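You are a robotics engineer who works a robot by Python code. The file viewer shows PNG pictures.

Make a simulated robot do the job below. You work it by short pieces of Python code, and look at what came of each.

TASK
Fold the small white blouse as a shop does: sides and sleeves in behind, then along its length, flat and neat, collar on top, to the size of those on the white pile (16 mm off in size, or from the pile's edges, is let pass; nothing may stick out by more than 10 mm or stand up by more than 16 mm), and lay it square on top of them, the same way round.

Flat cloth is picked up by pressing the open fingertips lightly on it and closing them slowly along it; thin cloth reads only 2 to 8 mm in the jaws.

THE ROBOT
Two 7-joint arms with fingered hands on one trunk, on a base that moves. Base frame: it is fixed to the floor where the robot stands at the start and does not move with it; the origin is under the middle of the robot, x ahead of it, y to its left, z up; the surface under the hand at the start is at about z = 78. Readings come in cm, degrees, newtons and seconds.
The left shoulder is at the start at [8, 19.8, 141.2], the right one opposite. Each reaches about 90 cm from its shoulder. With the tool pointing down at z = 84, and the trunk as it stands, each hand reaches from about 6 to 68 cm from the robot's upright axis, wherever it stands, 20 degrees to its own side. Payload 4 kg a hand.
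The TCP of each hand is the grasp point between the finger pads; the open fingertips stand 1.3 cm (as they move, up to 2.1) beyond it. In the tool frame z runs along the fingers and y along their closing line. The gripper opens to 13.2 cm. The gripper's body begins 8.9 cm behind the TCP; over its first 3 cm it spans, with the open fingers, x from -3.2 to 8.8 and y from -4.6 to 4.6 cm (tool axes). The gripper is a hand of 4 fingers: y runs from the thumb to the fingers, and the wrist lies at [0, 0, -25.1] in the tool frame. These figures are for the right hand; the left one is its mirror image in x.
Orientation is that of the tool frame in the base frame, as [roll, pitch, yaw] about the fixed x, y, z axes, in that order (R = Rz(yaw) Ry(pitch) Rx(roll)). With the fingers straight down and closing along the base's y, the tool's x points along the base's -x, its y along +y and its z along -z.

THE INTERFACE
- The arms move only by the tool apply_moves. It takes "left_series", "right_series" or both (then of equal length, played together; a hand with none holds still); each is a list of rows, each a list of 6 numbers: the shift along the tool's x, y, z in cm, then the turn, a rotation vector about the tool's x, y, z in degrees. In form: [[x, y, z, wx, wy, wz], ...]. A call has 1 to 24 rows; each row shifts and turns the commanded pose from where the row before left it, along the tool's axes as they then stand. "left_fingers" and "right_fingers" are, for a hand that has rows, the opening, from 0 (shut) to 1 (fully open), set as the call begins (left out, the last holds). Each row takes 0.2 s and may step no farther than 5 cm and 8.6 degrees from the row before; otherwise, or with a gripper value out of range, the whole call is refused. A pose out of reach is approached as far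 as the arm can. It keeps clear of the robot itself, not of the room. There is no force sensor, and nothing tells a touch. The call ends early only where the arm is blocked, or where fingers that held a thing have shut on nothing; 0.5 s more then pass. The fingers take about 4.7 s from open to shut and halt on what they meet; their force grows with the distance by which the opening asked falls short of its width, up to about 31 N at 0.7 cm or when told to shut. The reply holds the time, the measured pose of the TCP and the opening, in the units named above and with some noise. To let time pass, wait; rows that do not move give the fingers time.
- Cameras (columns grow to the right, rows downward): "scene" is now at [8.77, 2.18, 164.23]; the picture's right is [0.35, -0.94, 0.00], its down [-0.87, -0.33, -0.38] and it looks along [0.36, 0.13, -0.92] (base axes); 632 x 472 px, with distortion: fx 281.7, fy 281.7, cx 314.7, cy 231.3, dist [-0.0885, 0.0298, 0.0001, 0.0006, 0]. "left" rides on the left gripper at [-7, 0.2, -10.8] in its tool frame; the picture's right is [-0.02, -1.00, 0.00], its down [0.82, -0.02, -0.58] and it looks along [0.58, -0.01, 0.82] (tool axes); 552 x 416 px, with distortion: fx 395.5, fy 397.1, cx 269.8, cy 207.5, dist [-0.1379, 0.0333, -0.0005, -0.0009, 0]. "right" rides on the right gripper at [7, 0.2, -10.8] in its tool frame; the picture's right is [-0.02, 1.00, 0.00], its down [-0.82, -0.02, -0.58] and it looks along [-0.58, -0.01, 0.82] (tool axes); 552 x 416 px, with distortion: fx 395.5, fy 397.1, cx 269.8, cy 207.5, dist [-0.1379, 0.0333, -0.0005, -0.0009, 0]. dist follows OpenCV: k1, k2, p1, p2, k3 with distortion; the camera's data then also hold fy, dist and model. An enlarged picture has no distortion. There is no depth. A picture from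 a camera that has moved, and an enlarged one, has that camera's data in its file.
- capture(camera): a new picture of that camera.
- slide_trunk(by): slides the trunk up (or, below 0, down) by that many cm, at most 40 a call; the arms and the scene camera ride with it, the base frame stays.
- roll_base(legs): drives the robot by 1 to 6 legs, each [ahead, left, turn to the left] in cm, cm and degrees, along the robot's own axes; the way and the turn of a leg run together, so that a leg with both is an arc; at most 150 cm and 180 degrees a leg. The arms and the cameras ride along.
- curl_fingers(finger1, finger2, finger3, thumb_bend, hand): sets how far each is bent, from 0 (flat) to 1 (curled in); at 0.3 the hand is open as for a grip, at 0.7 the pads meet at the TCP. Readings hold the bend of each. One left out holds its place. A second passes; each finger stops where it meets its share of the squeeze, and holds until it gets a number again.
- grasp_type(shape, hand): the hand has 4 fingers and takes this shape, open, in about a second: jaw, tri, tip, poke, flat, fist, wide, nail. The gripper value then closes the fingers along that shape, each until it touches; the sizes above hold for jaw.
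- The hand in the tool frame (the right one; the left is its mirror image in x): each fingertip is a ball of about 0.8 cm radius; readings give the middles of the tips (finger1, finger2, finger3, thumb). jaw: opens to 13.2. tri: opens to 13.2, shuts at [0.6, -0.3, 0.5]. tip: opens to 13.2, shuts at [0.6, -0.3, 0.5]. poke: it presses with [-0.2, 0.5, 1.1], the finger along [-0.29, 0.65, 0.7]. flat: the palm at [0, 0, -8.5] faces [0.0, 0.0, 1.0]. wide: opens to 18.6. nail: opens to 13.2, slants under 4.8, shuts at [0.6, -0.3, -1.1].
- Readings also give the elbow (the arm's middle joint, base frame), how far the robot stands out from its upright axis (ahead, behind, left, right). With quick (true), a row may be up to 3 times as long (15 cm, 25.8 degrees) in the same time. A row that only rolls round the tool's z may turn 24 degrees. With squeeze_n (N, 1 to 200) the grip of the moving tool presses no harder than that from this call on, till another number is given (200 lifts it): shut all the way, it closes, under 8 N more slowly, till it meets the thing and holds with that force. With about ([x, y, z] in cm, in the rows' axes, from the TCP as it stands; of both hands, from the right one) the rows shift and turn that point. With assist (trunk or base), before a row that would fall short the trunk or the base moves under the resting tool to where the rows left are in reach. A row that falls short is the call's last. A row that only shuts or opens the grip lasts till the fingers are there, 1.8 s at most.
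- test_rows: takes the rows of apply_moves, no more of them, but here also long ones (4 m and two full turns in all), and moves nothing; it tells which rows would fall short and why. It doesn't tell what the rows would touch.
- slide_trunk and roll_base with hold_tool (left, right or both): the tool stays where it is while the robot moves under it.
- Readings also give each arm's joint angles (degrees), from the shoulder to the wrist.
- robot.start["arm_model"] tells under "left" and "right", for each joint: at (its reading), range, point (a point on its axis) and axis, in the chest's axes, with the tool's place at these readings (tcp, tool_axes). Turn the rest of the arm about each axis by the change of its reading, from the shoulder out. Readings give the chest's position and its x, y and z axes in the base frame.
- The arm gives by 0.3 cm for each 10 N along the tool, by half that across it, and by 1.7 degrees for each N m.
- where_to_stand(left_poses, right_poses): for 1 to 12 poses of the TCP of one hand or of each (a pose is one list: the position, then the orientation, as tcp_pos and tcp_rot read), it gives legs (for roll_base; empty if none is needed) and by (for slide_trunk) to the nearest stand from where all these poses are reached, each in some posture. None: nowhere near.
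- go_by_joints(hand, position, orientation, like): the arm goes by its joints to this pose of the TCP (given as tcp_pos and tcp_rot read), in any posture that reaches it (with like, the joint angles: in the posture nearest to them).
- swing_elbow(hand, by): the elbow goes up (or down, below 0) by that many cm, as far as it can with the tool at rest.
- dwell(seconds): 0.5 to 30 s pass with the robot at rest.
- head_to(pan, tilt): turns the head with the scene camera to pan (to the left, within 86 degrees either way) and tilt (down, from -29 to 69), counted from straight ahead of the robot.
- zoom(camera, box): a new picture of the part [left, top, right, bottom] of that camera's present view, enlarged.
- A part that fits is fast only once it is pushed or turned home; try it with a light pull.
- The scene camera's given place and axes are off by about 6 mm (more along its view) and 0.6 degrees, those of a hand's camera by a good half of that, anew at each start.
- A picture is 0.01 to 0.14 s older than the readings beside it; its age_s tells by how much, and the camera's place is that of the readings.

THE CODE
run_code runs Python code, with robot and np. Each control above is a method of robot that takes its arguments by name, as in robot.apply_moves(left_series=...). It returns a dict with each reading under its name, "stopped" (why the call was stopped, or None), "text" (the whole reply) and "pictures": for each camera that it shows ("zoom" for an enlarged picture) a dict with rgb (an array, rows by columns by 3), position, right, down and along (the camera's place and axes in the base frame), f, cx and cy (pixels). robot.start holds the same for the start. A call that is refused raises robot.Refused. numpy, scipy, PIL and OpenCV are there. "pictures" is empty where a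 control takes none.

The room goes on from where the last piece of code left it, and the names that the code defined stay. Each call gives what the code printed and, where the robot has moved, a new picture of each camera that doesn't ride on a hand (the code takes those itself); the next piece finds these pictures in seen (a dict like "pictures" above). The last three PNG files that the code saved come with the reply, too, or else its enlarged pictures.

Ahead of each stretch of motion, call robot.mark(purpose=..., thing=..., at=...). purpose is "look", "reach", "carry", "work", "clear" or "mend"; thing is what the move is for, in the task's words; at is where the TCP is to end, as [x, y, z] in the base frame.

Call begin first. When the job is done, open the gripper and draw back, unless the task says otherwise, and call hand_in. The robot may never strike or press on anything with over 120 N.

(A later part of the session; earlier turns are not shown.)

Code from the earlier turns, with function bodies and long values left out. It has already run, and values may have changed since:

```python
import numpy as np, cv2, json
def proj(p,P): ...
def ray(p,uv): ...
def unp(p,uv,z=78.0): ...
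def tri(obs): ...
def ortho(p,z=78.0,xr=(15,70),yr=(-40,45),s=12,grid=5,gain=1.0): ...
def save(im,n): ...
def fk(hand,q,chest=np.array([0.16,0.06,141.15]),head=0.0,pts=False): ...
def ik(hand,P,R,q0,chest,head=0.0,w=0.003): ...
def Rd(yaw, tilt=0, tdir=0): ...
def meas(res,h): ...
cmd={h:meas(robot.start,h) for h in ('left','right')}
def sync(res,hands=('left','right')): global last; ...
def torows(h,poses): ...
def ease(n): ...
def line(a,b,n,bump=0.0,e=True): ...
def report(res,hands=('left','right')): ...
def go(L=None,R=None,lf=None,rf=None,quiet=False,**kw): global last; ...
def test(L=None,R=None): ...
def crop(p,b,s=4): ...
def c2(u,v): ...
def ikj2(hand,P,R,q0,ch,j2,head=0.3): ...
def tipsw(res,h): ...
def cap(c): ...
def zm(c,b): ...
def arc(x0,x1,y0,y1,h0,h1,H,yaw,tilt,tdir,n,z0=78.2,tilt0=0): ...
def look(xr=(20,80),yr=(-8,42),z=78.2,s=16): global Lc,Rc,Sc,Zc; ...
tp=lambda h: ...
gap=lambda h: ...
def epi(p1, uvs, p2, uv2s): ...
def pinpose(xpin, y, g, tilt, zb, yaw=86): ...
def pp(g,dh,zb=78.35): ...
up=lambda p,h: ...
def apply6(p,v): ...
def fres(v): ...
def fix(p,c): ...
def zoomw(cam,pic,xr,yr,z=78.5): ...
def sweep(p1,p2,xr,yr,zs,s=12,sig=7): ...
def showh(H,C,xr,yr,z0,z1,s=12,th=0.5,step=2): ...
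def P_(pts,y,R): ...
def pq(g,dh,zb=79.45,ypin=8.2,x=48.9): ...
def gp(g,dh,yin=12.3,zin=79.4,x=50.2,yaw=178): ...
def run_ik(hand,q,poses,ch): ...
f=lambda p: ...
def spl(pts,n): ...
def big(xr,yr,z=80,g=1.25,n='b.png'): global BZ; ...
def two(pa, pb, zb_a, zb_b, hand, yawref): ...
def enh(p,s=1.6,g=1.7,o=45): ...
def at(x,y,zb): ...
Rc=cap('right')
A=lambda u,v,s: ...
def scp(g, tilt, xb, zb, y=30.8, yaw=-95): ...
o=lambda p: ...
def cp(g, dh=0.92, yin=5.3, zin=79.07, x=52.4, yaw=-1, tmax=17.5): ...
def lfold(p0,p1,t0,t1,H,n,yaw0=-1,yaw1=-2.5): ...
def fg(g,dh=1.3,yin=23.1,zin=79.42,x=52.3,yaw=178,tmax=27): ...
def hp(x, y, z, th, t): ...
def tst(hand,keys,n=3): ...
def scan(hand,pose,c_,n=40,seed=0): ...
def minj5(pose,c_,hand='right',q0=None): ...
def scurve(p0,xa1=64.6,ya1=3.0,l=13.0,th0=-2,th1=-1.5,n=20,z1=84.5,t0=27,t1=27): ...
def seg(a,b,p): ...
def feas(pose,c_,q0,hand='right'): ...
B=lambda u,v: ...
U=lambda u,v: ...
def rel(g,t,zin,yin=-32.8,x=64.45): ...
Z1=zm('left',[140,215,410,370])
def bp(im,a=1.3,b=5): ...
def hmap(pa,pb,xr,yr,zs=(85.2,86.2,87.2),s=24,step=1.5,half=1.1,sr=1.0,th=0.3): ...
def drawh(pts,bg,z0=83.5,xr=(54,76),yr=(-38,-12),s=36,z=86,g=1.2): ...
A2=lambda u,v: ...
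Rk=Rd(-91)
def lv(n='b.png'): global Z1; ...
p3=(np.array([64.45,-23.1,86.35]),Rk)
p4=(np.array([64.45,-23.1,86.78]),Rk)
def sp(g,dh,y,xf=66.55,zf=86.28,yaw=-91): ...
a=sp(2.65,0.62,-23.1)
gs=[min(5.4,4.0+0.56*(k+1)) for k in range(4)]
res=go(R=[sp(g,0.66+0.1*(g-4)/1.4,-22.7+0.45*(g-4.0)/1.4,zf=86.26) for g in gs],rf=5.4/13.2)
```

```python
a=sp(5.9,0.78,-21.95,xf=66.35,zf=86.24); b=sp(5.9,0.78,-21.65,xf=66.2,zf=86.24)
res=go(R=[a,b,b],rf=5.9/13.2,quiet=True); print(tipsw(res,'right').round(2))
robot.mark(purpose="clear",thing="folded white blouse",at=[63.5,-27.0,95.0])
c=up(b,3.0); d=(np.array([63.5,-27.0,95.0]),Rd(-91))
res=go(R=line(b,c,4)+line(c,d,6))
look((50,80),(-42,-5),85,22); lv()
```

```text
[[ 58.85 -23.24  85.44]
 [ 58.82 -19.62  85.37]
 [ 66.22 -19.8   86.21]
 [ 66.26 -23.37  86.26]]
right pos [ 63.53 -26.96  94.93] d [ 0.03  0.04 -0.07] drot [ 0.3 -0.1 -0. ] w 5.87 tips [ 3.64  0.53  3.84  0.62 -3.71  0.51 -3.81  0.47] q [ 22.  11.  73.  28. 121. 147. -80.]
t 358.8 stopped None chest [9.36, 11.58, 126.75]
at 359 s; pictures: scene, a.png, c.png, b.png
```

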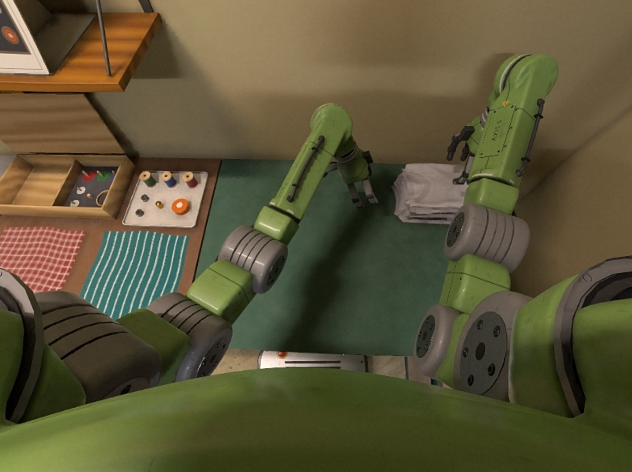

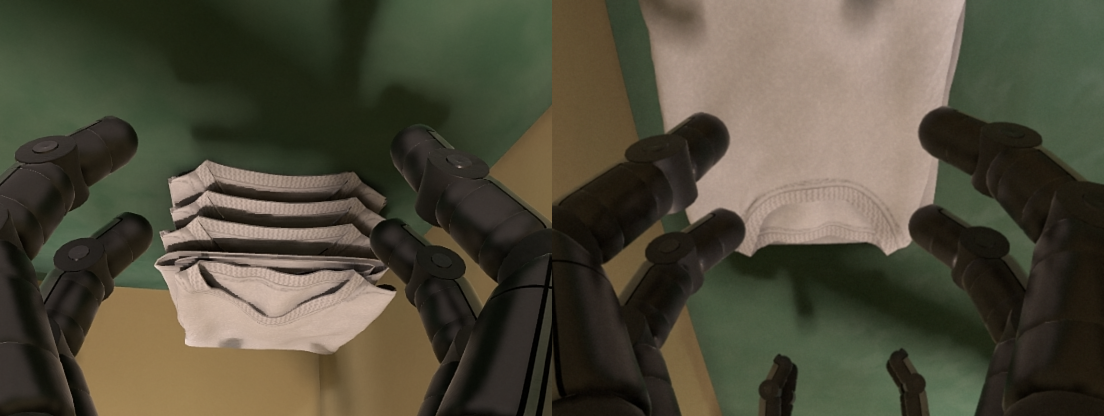

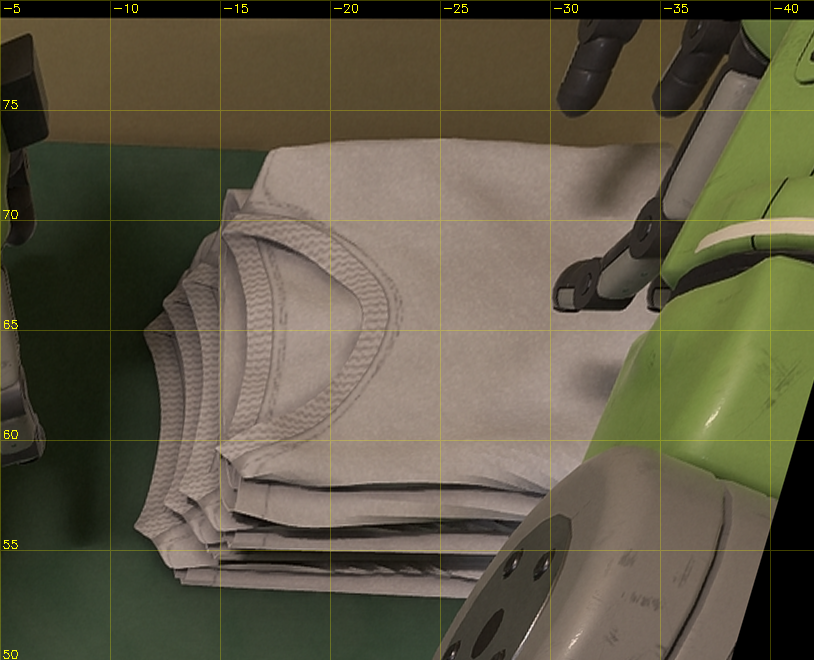

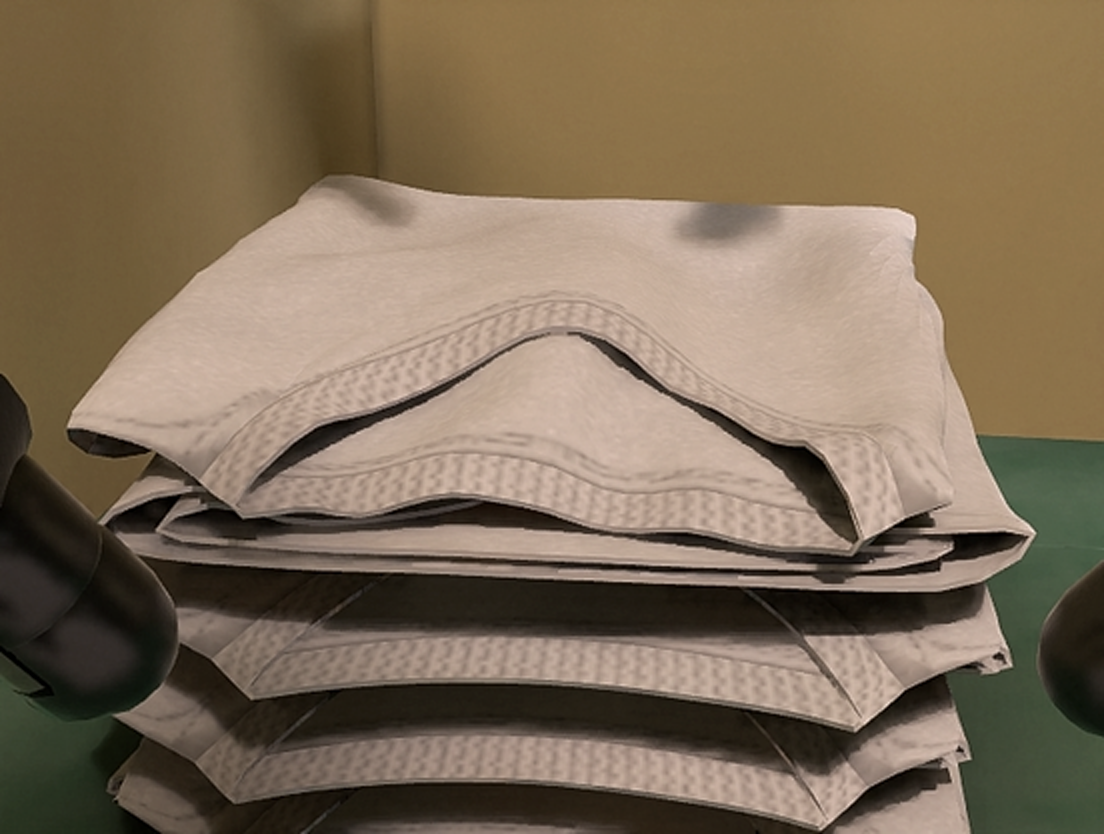

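```python
Z2=zoomw('scene',cap('scene'),(55,75),(-32,-12),z=85); Z3=zm('right',[80,0,430,270])
save(cv2.resize(np.clip(Z2['rgb']*1.35,0,255).astype('uint8'),None,fx=1.7,fy=1.7,interpolation=cv2.INTER_CUBIC),'b.png')
save(cv2.resize(np.clip(Z3['rgb']*1.3,0,255).astype('uint8'),None,fx=1.7,fy=1.7,interpolation=cv2.INTER_CUBIC),'a.png')
save(ortho(cap('right'),85.3,(54,76),(-38,-12),34,2,1.2),'c.png'); print(Z3['position'])
```

```text
[ 63.33 -34.09 105.85]
at 359 s; pictures: b.png, a.png, c.png
```

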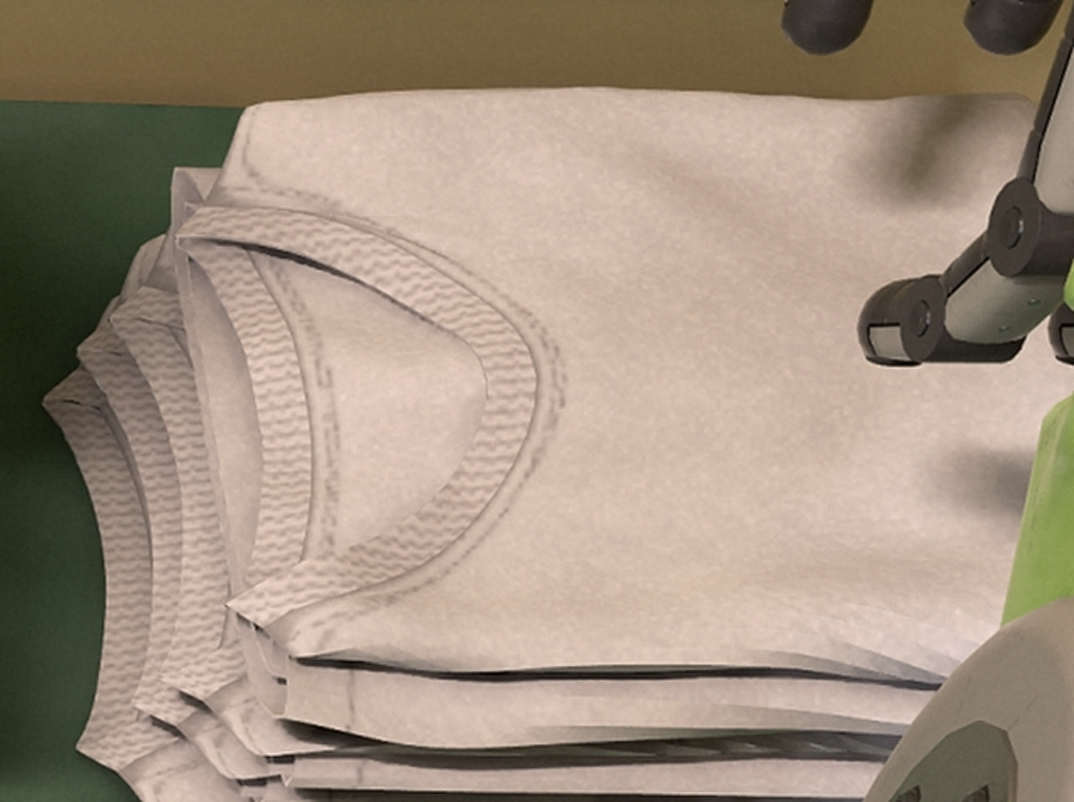

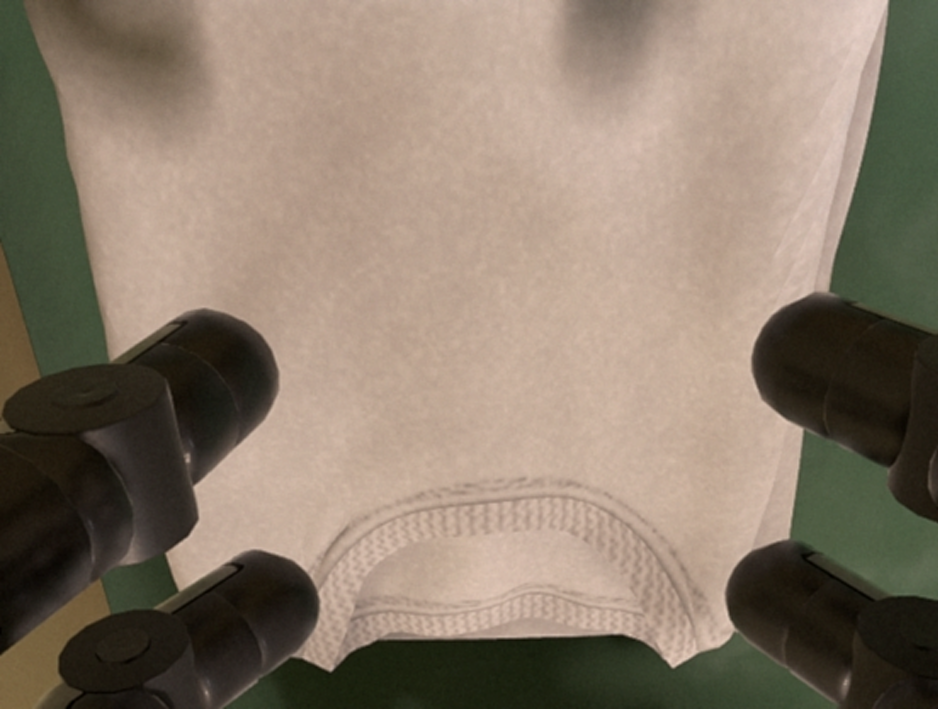

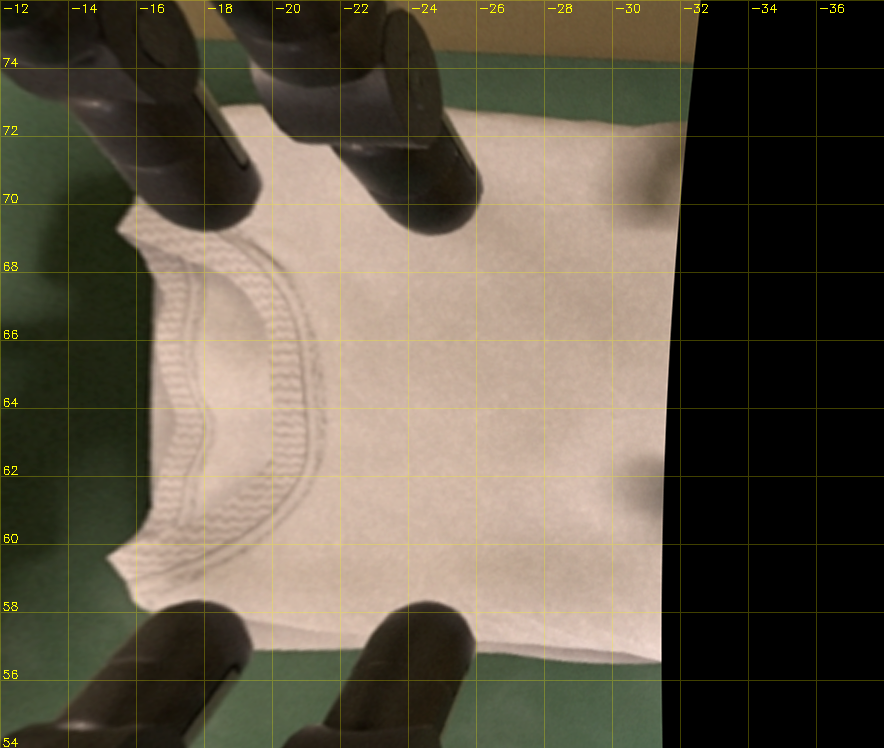

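```python
for nm,obs in [('far tip',[(Z1,U(243,518)),(Z2,A2(177,238)),(Z3,A2(332,671))]),('near tip',[(Z1,U(855,555)),(Z2,A2(226,604)),(Z3,A2(673,668))]),('neck low',[(Z1,U(560,329)),(Z2,A2(487,395))]),
  ('neck seam',[(Z1,U(560,301)),(Z2,A2(538,385)),(Z3,A2(490,501))]),
  ('far shoulder',[(Z1,U(68,428)),(Z2,A2(246,110))]),('near shoulder',[(Z1,U(951,502)),(Z2,A2(298,657))]),('near hem',[(Z1,U(1035,535)),(Z2,A2(285,712))]),('far hem',[(Z1,U(100,518)),(Z2,A2(173,169))]),
  ('far fold corner',[(Z1,U(335,176)),(Z2,A2(1020,96))]),
  ('pile near tip',[(Z1,U(858,731)),(Z2,A2(163,680))]),('pile far tip',[(Z1,U(250,698)),(Z2,A2(108,318))])]:
    X,e=tri(obs); print(nm,X.round(2),'h',round(X[2]-83.5,1),np.abs(e).max())
print([unp(Z1,U(600,199),z).round(1).tolist() for z in (85.8,86,86.3,86.6)])
```

```text
far tip [ 69.24 -15.1   84.89] h 1.4 6.9
near tip [ 59.59 -14.74  84.78] h 1.3 5.4
neck low [ 64.38 -20.91  86.21] h 2.7 4.4
neck seam [ 64.39 -21.81  86.57] h 3.1 4.8
far shoulder [ 72.47 -17.02  85.52] h 2.0 3.3
near shoulder [ 58.1  -16.06  85.09] h 1.6 2.4
near hem [ 56.87 -15.65  84.78] h 1.3 3.7
far hem [ 71.54 -15.47  84.57] h 1.1 3.0
far fold corner [ 71.42 -33.98  86.91] h 3.4 8.4
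pile near tip [ 59.4  -14.22  81.95] h -1.6 2.2
pile far tip [ 69.09 -14.26  82.11] h -1.4 3.7
[[64.5, -36.9, 85.8], [64.5, -35.8, 86.0], [64.4, -34.1, 86.3], [64.3, -32.3, 86.6]]
at 359 s; pictures: none, as the robot has not moved
```

```python
robot.mark(purpose="work",thing="fold of the white blouse, press it flat",at=[64.2,-31.3,86.6])
p1=(np.array([64.2,-31.3,90.5]),Rd(-91))
res=go(R=line(cmd['right'],p1,9),rf=10.6/13.2); print(tipsw(res,'right').round(2))
look((50,80),(-42,-5),85,22); lv()
save(ortho(Rc,85.5,(54,76),(-38,-12),34,2,1.2),'c.png')
```

```text
right pos [ 64.21 -31.21  90.37] d [ 0.01  0.09 -0.13] drot [ 0.3 -0.1 -0. ] w 10.46 tips [ 6.08  0.6   6.13  0.53 -6.08  0.51 -6.06  0.45] q [ 26.  17.  59.  31. 129. 136. -76.]
t 361.0 stopped None chest [9.35, 11.56, 126.75]
[[ 58.1  -32.9   89.75]
 [ 58.11 -29.29  89.84]
 [ 70.32 -29.54  89.88]
 [ 70.24 -33.16  89.92]]
at 361 s; pictures: scene, a.png, b.png, c.png
```

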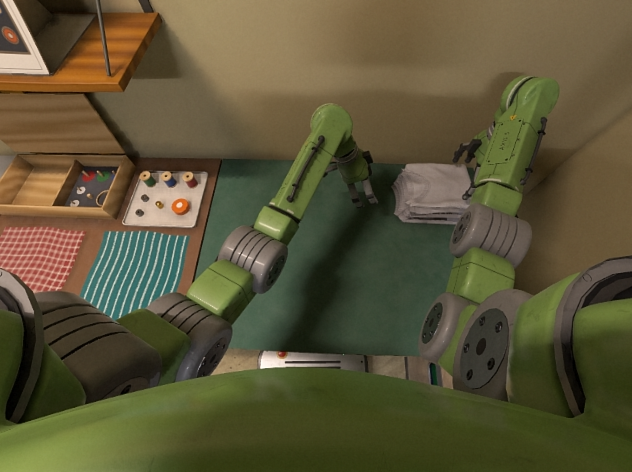

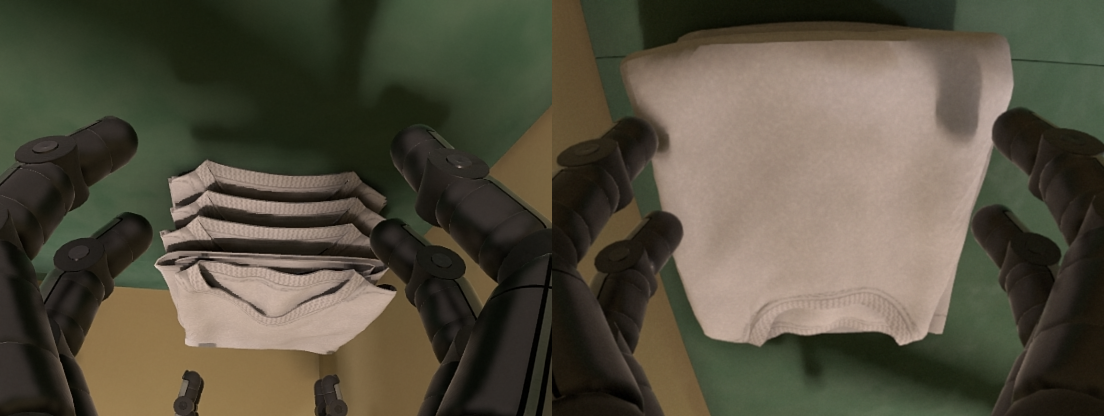

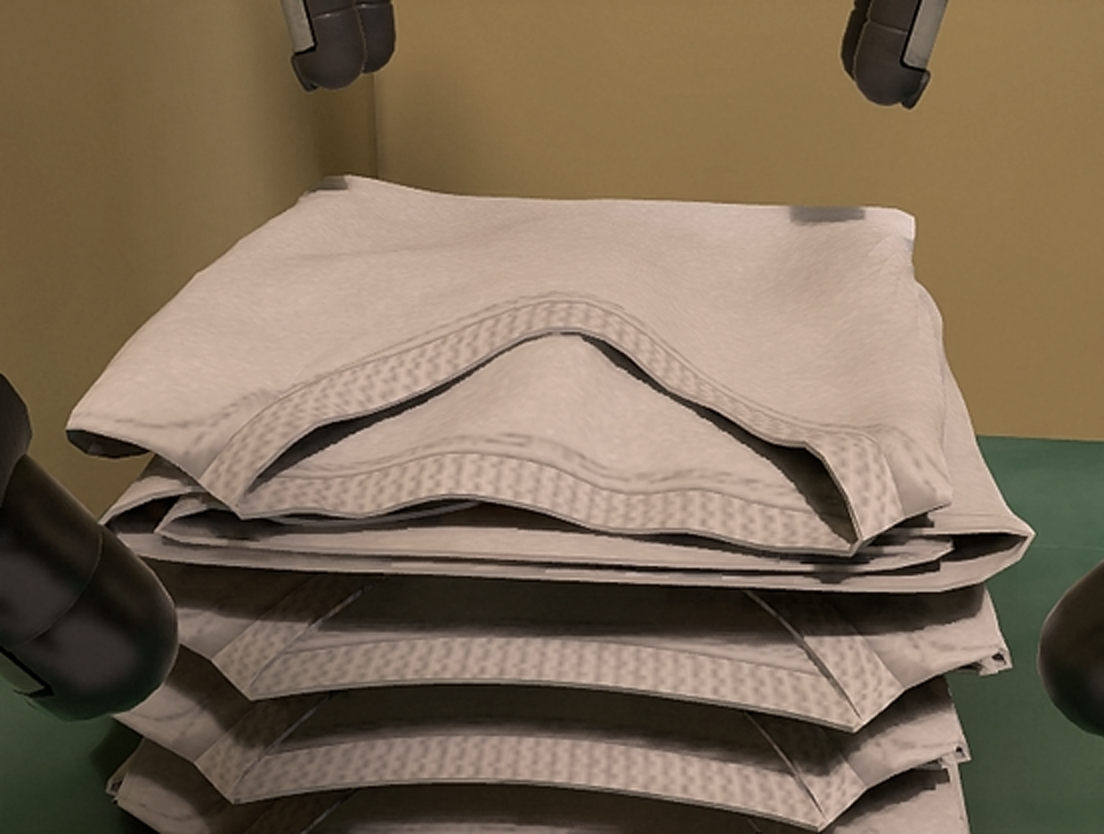

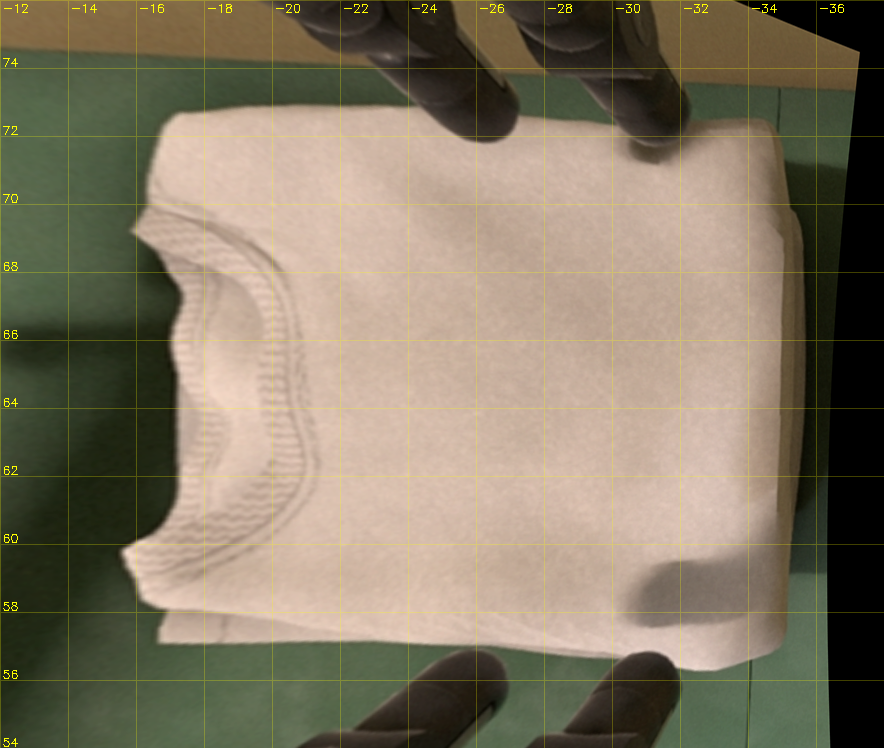

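```python
p2=(np.array([64.45,-31.8,88.3]),Rd(-91)); p3=(np.array([64.45,-31.8,86.35]),Rd(-91))
res=go(R=line(cmd['right'],p2,2,e=False)+line(p2,p3,4)+[p3]); print(tipsw(res,'right').round(2))
lv('a.png')
robot.mark(purpose="clear",thing="folded white blouse",at=[64.3,-31.3,91.0])
res=go(R=line(p3,up(p1,0.3),6))
Rc=cap('right'); save(ortho(Rc,85.5,(54,76),(-38,-12),34,2,1.2),'c.png'); lv()
```

```text
right pos [ 64.47 -31.76  86.27] d [ 0.02  0.04 -0.08] drot [ 0.3 -0.1 -0.1] w 10.46 tips [ 6.08  0.6   6.13  0.53 -6.08  0.51 -6.06  0.45] q [ 27.  18.  52.  33. 134. 129. -72.]
t 362.5 stopped None chest [9.35, 11.57, 126.75]
[[ 58.36 -33.44  85.65]
 [ 58.38 -29.83  85.74]
 [ 70.58 -30.1   85.78]
 [ 70.49 -33.72  85.82]]
right pos [ 64.21 -31.23  90.73] d [ 0.01  0.07 -0.07] drot [ 0.2 -0.1 -0. ] w 10.46 tips [ 6.08  0.6   6.13  0.53 -6.08  0.51 -6.06  0.45] q [ 26.  17.  60.  30. 129. 136. -76.]
t 364.4 stopped None chest [9.35, 11.56, 126.92]
at 364 s; pictures: scene, a.png, c.png, b.png
```

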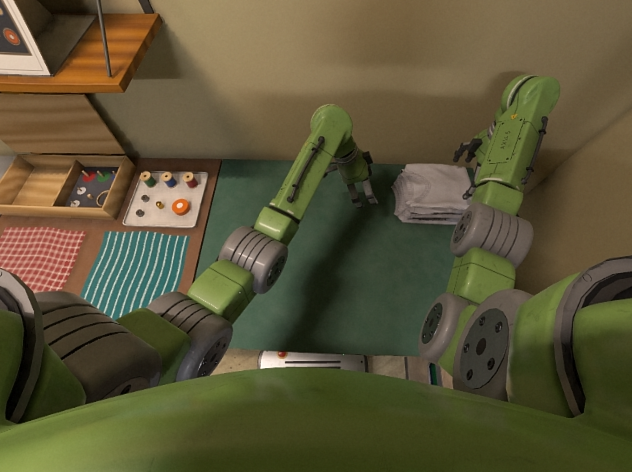

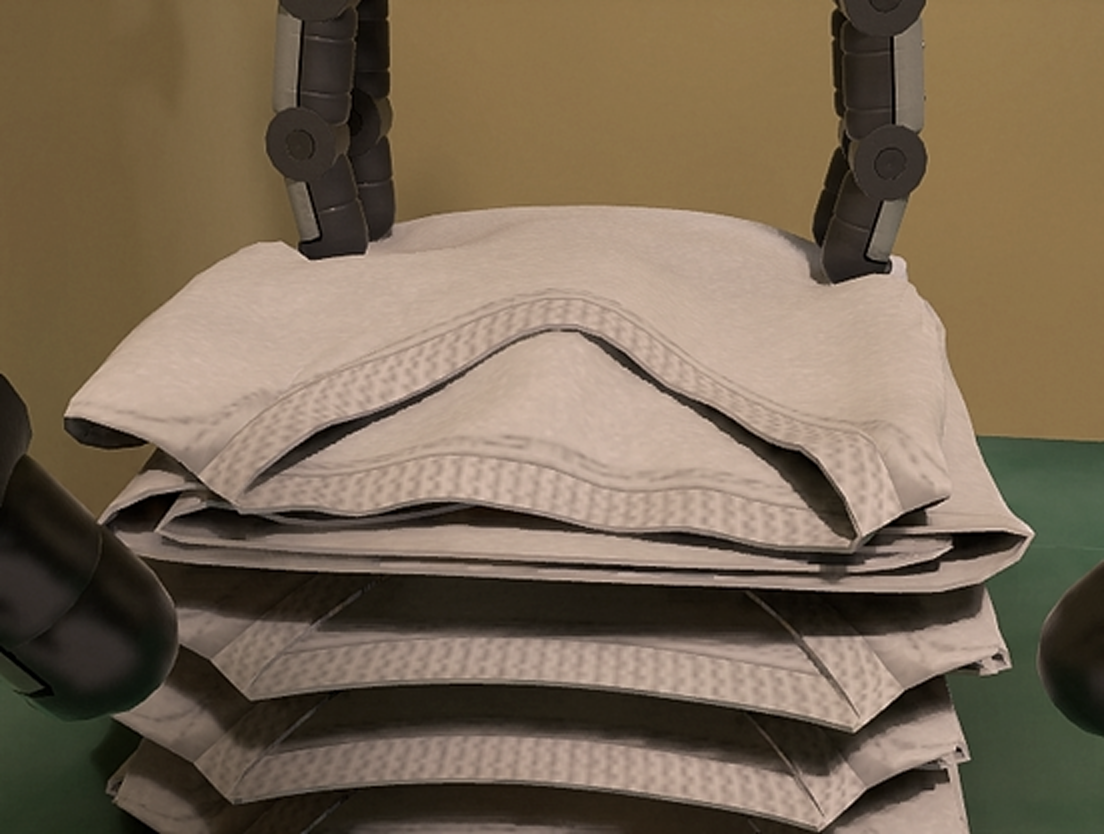

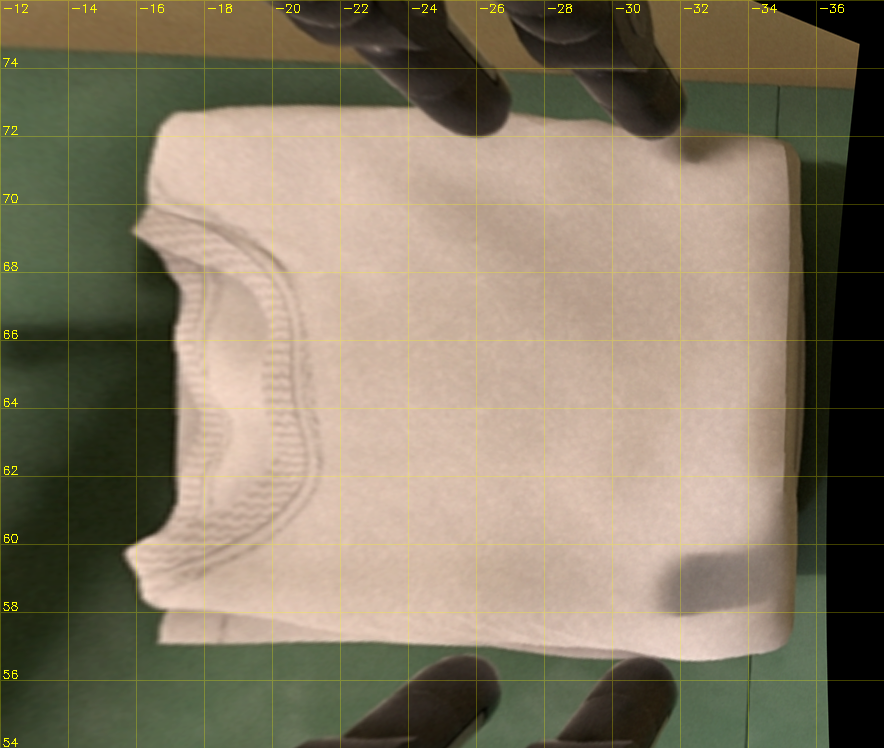

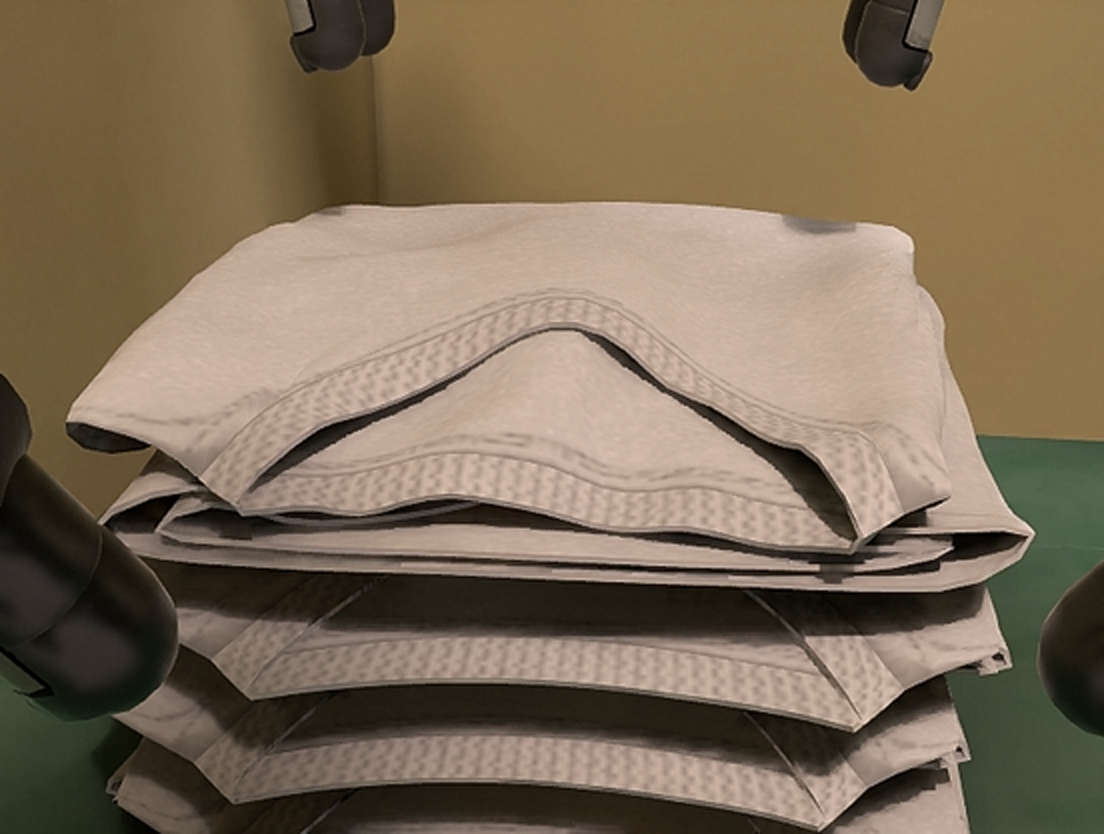

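```python
robot.mark(purpose="work",thing="neckline of the white blouse, press it flat",at=[64.2,-23.7,86.8])
p1=(np.array([64.2,-23.7,89.0]),Rd(-91)); p2=(np.array([64.2,-23.7,86.8]),Rd(-91))
res=go(R=line(cmd['right'],p1,18,bump=0.3),rf=0.4/13.2); print(tipsw(res,'right').round(2))
res=go(R=line(p1,p2,4)+[p2]); print(tipsw(res,'right').round(2))
lv('a.png')
robot.mark(purpose="clear",thing="folded white blouse",at=[60.0,-27.0,96.0])
res=go(R=line(p2,up(p1,0.5),4),quiet=True)
e=(np.array([63.0,-30.0,94.0]),Rd(-91))
res=go(R=line(cmd['right'],e,8),rf=1.0)
look((50,80),(-42,-5),85,22)
save(ortho(Rc,85.5,(54,76),(-38,-12),34,2,1.2),'c.png'); lv()
```

```text
right pos [ 64.16 -23.66  88.93] d [-0.04  0.04 -0.07] drot [ 0.2 -0.1 -0. ] w 0.51 tips [ 0.63  0.31  0.76  0.4  -0.68  0.29 -0.85  0.39] q [ 18.   7.  64.  36. 128. 138. -70.]
t 368.5 stopped None chest [9.34, 11.6, 126.92]
[[ 63.5  -25.42  88.61]
 [ 63.43 -21.88  88.53]
 [ 64.87 -21.88  88.65]
 [ 64.98 -25.53  88.53]]
right pos [ 64.13 -23.64  86.77] d [-0.07  0.06 -0.03] drot [ 0.2 -0.1 -0. ] w 0.43 tips [ 0.99  0.5   1.08  0.5  -0.91  0.44 -1.    0.47] q [ 18.   7.  60.  38. 131. 134. -67.]
t 369.7 stopped None chest [9.34, 11.6, 126.92]
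[[ 63.11 -25.41  86.26]
 [ 63.08 -21.79  86.27]
 [ 65.07 -21.87  86.34]
 [ 65.1  -25.47  86.3 ]]
right pos [ 62.92 -29.95  93.95] d [-0.08  0.05 -0.05] drot [ 0.2 -0.1 -0. ] w 13.2 tips [ 7.37  0.51  7.36  0.49 -7.37  0.51 -7.4   0.51] q [ 26.  12.  70.  29. 124. 144. -81.]
t 373.3 stopped None chest [9.34, 11.57, 126.92]
at 373 s; pictures: scene, a.png, c.png, b.png
```

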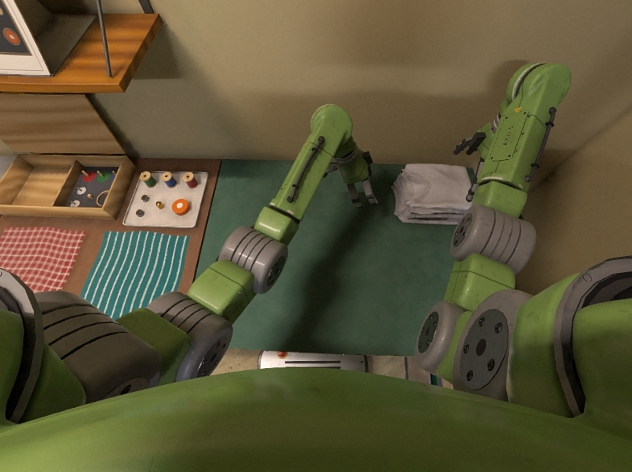

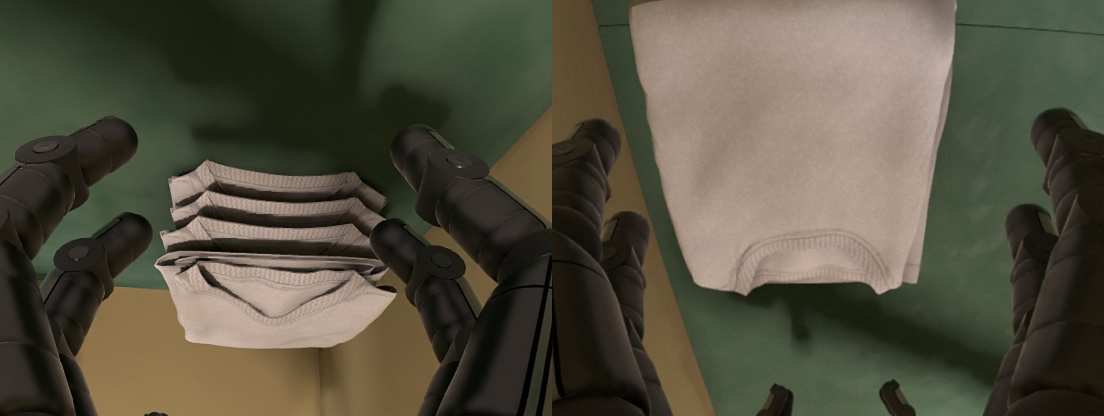

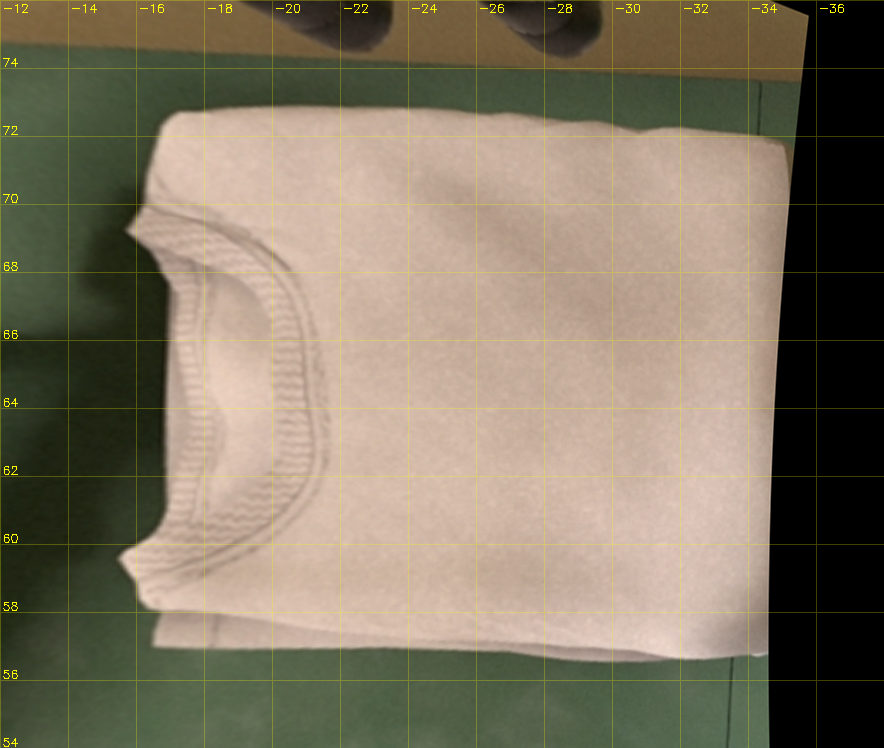

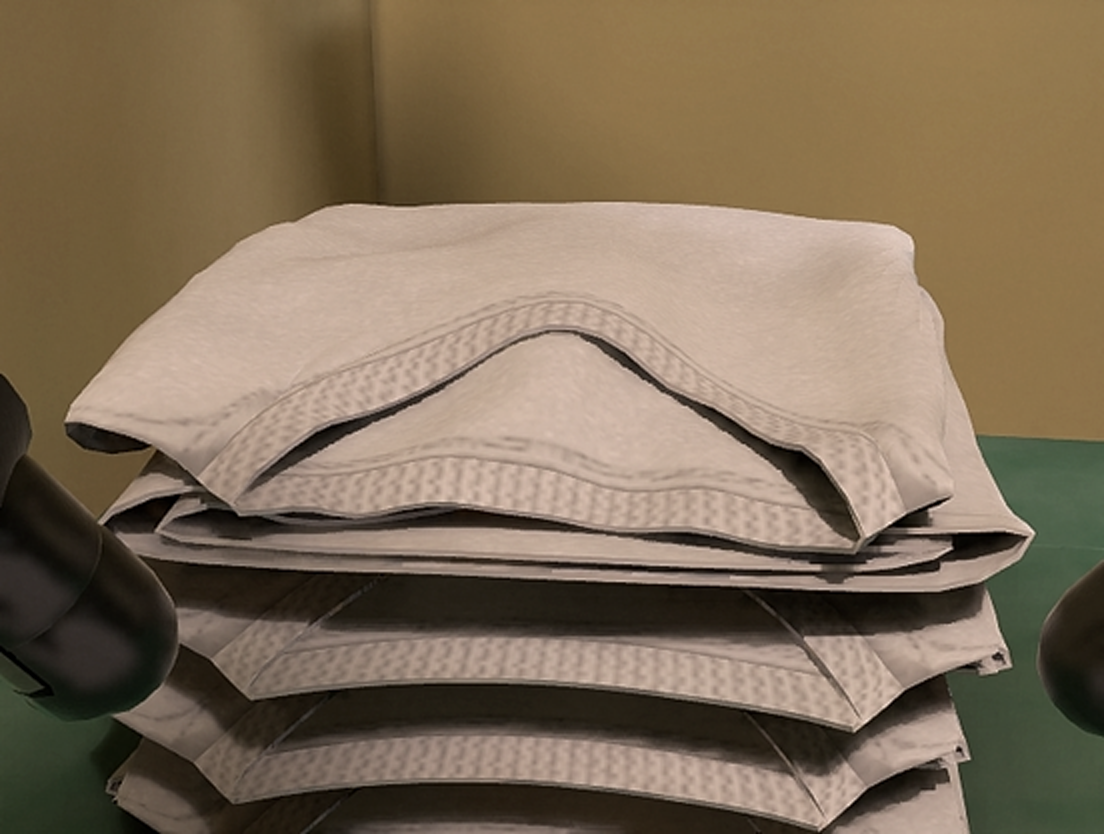

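```python
robot.mark(purpose="clear",thing="folded white blouse",at=[52.0,0.0,96.0])
eR=(np.array([52.0,0.0,96.0]),Rd(-91)); eL=(np.array([52.0,27.0,95.0]),Rd(-90))
L=line(cmd['left'],eL,14); R=line(cmd['right'],eR,14)
test(L,R)
res=go(L=L,R=R,lf=1.0,rf=1.0)
Sc=cap('scene'); Z2=zoomw('scene',Sc,(54,76),(-38,-10),z=84)
save(cv2.resize(np.clip(Z2['rgb']*1.35,0,255).astype('uint8'),None,fx=1.7,fy=1.7,interpolation=cv2.INTER_CUBIC),'b.png')
save(ortho(Z2,85.3,(53,76),(-39,-10),30,2,1.3),'c.png')
```

```text
left hand would fall short: row 13, 14 (row 13: joint 3, 6 at its end (1 is at the shoulder); short by 1.0 cm and 1.0 degrees; the last pose is in reach with the trunk moved by 5.0 cm; with assist the robot looks for a place from which the rows are in reach)
right hand would fall short: row 9, 10, 11, 12, 14 (row 9: joint 3, 6 at its end (1 is at the shoulder); short by 0.8 cm and 0.0 degrees; the last pose is in reach with the trunk moved by 5.0 cm; with assist the robot looks for a place from which the rows are in reach)
left fingertips at the last pose, as now bent (base frame): [[47.3, 28.8, 94.5], [47.2, 25.2, 94.5], [56.7, 25.2, 94.5], [56.8, 28.8, 94.5]]
right fingertips at the last pose, as now bent (base frame): [[44.6, -1.6, 95.4], [44.6, 2.0, 95.4], [59.4, 1.7, 95.4], [59.4, -1.9, 95.3]]
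left pos [55.42 17.22 92.44] d [ 3.42 -9.78 -2.56] drot [-8.  -0.2  0.5] w 13.13 tips [ 7.37  0.46  7.34  0.54 -7.38  0.56 -7.41  0.5 ] q [ -16.  -17.   77.   60.   79. -160.  -89.]
right pos [ 55.76 -10.15  95.21] d [  3.76 -10.15  -0.79] drot [ 0.2 -0.1 -0. ] w 13.2 tips [ 7.37  0.51  7.36  0.49 -7.37  0.51 -7.4   0.51] q [  3. -25.  95.  47. 108. 162. -75.]
t 376.2 stopped None chest [9.21, 11.72, 126.87]
at 376 s; pictures: scene, b.png, c.png
```

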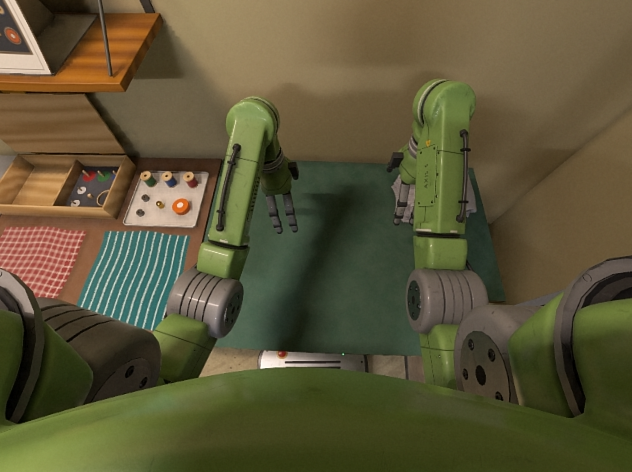

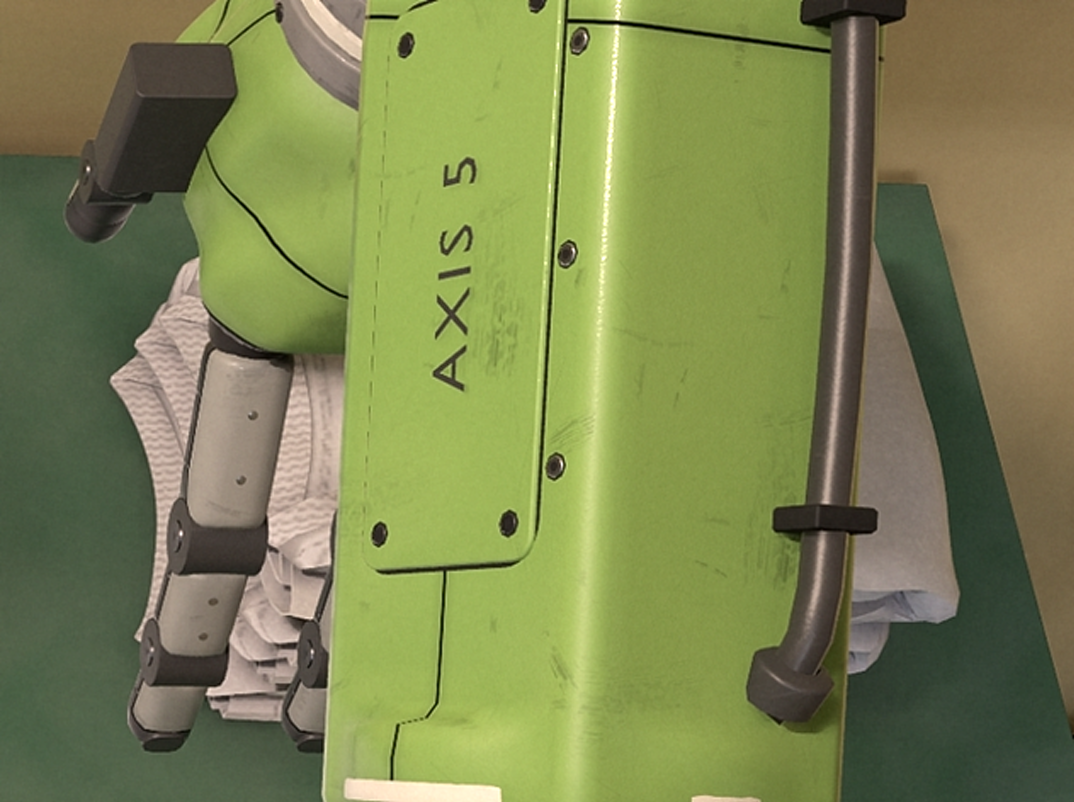

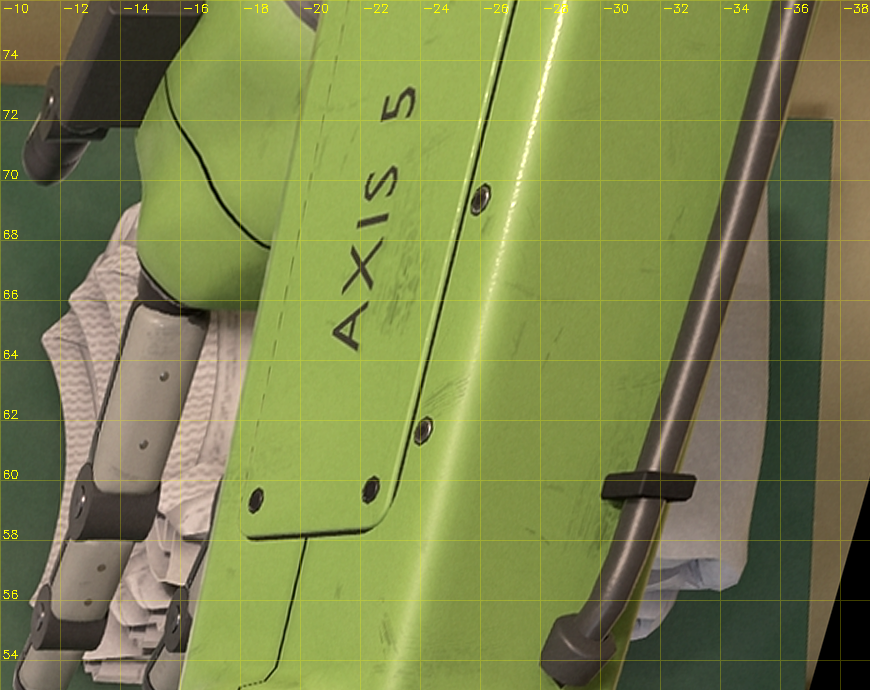

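```python
sync(res)
eR=(np.array([53.0,6.0,91.5]),Rd(-91)); eL=(np.array([53.0,30.0,90.5]),Rd(-90))
L=line(cmd['left'],eL,8); R=line(cmd['right'],eR,8)
r=robot.test_rows(left_series=torows('left',L),right_series=torows('right',R)); print(r['text'])
if 'every row is in reach' in r['text']:
    robot.mark(purpose="clear",thing="folded white blouse",at=[53.0,6.0,91.5])
    res=go(L=L,R=R)
    Sc=cap('scene'); Z2=zoomw('scene',Sc,(54,76),(-38,-10),z=84)
    save(cv2.resize(np.clip(Z2['rgb']*1.35,0,255).astype('uint8'),None,fx=1.7,fy=1.7,interpolation=cv2.INTER_CUBIC),'b.png')
    save(ortho(Z2,85.3,(53,76),(-39,-10),30,2,1.3),'c.png')
```

```text
every row is in reach
left fingertips at the last pose, as now bent (base frame): [[45.6, 31.8, 90.0], [45.7, 28.2, 90.0], [60.5, 28.2, 89.9], [60.4, 31.9, 90.0]]
right fingertips at the last pose, as now bent (base frame): [[45.6, 4.2, 90.9], [45.7, 7.8, 90.9], [60.5, 7.6, 90.9], [60.4, 4.0, 90.8]]
left pos [52.99 30.09 90.55] d [-0.01  0.09  0.05] drot [-0.2 -0.1  0.1] w 13.13 tips [ 7.37  0.46  7.34  0.54 -7.38  0.56 -7.41  0.5 ] q [  -2.  -29.   80.   67.   72. -162. -105.]
right pos [53.03  5.89 91.39] d [ 0.03 -0.11 -0.11] drot [-0.1 -0.1 -0.1] w 13.2 tips [ 7.37  0.51  7.36  0.49 -7.37  0.51 -7.4   0.51] q [-21. -22.  79.  61. 106. 163. -51.]
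t 378.9 stopped None chest [9.19, 11.79, 127.19]
at 379 s; pictures: scene, b.png, c.png
```

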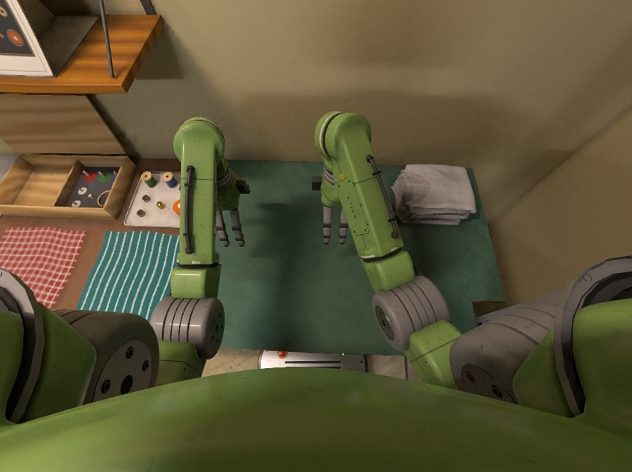

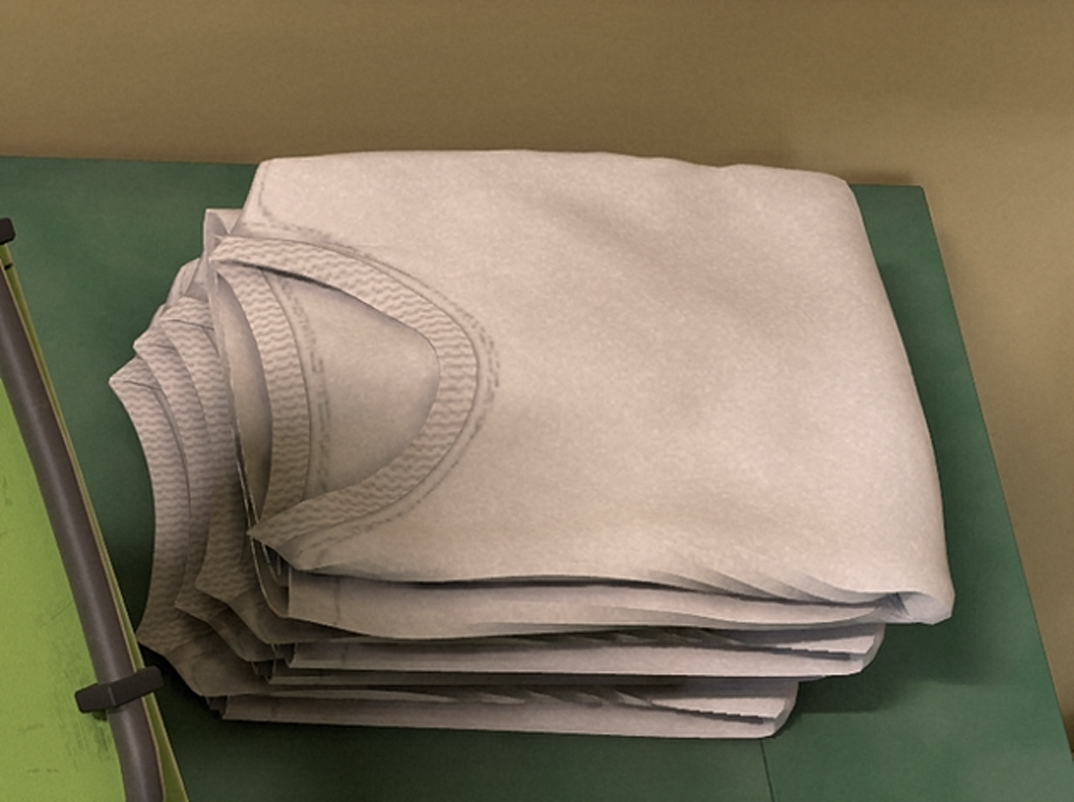

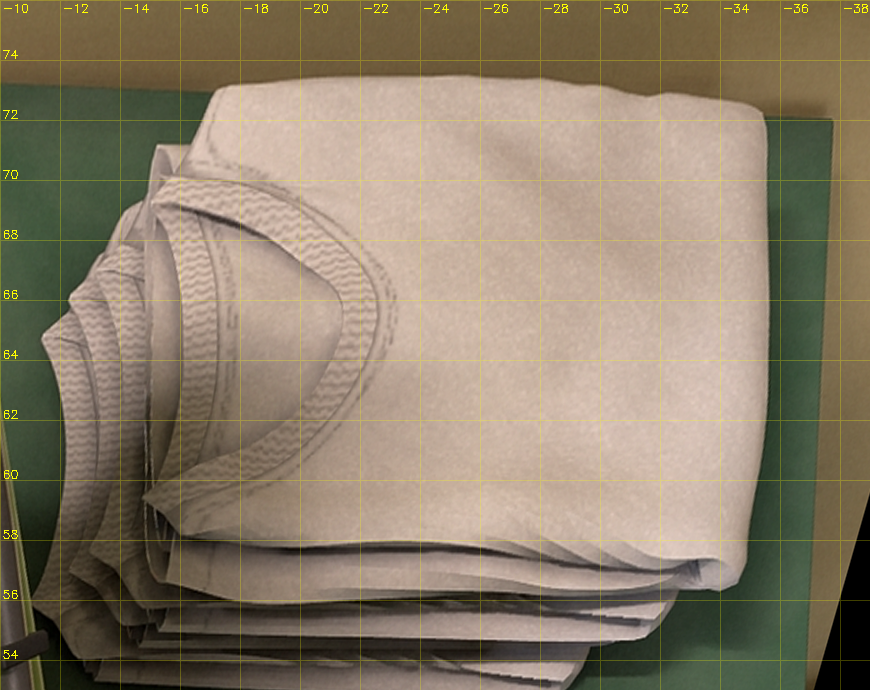

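Request:
hand_in()

```text
Handed in.
```

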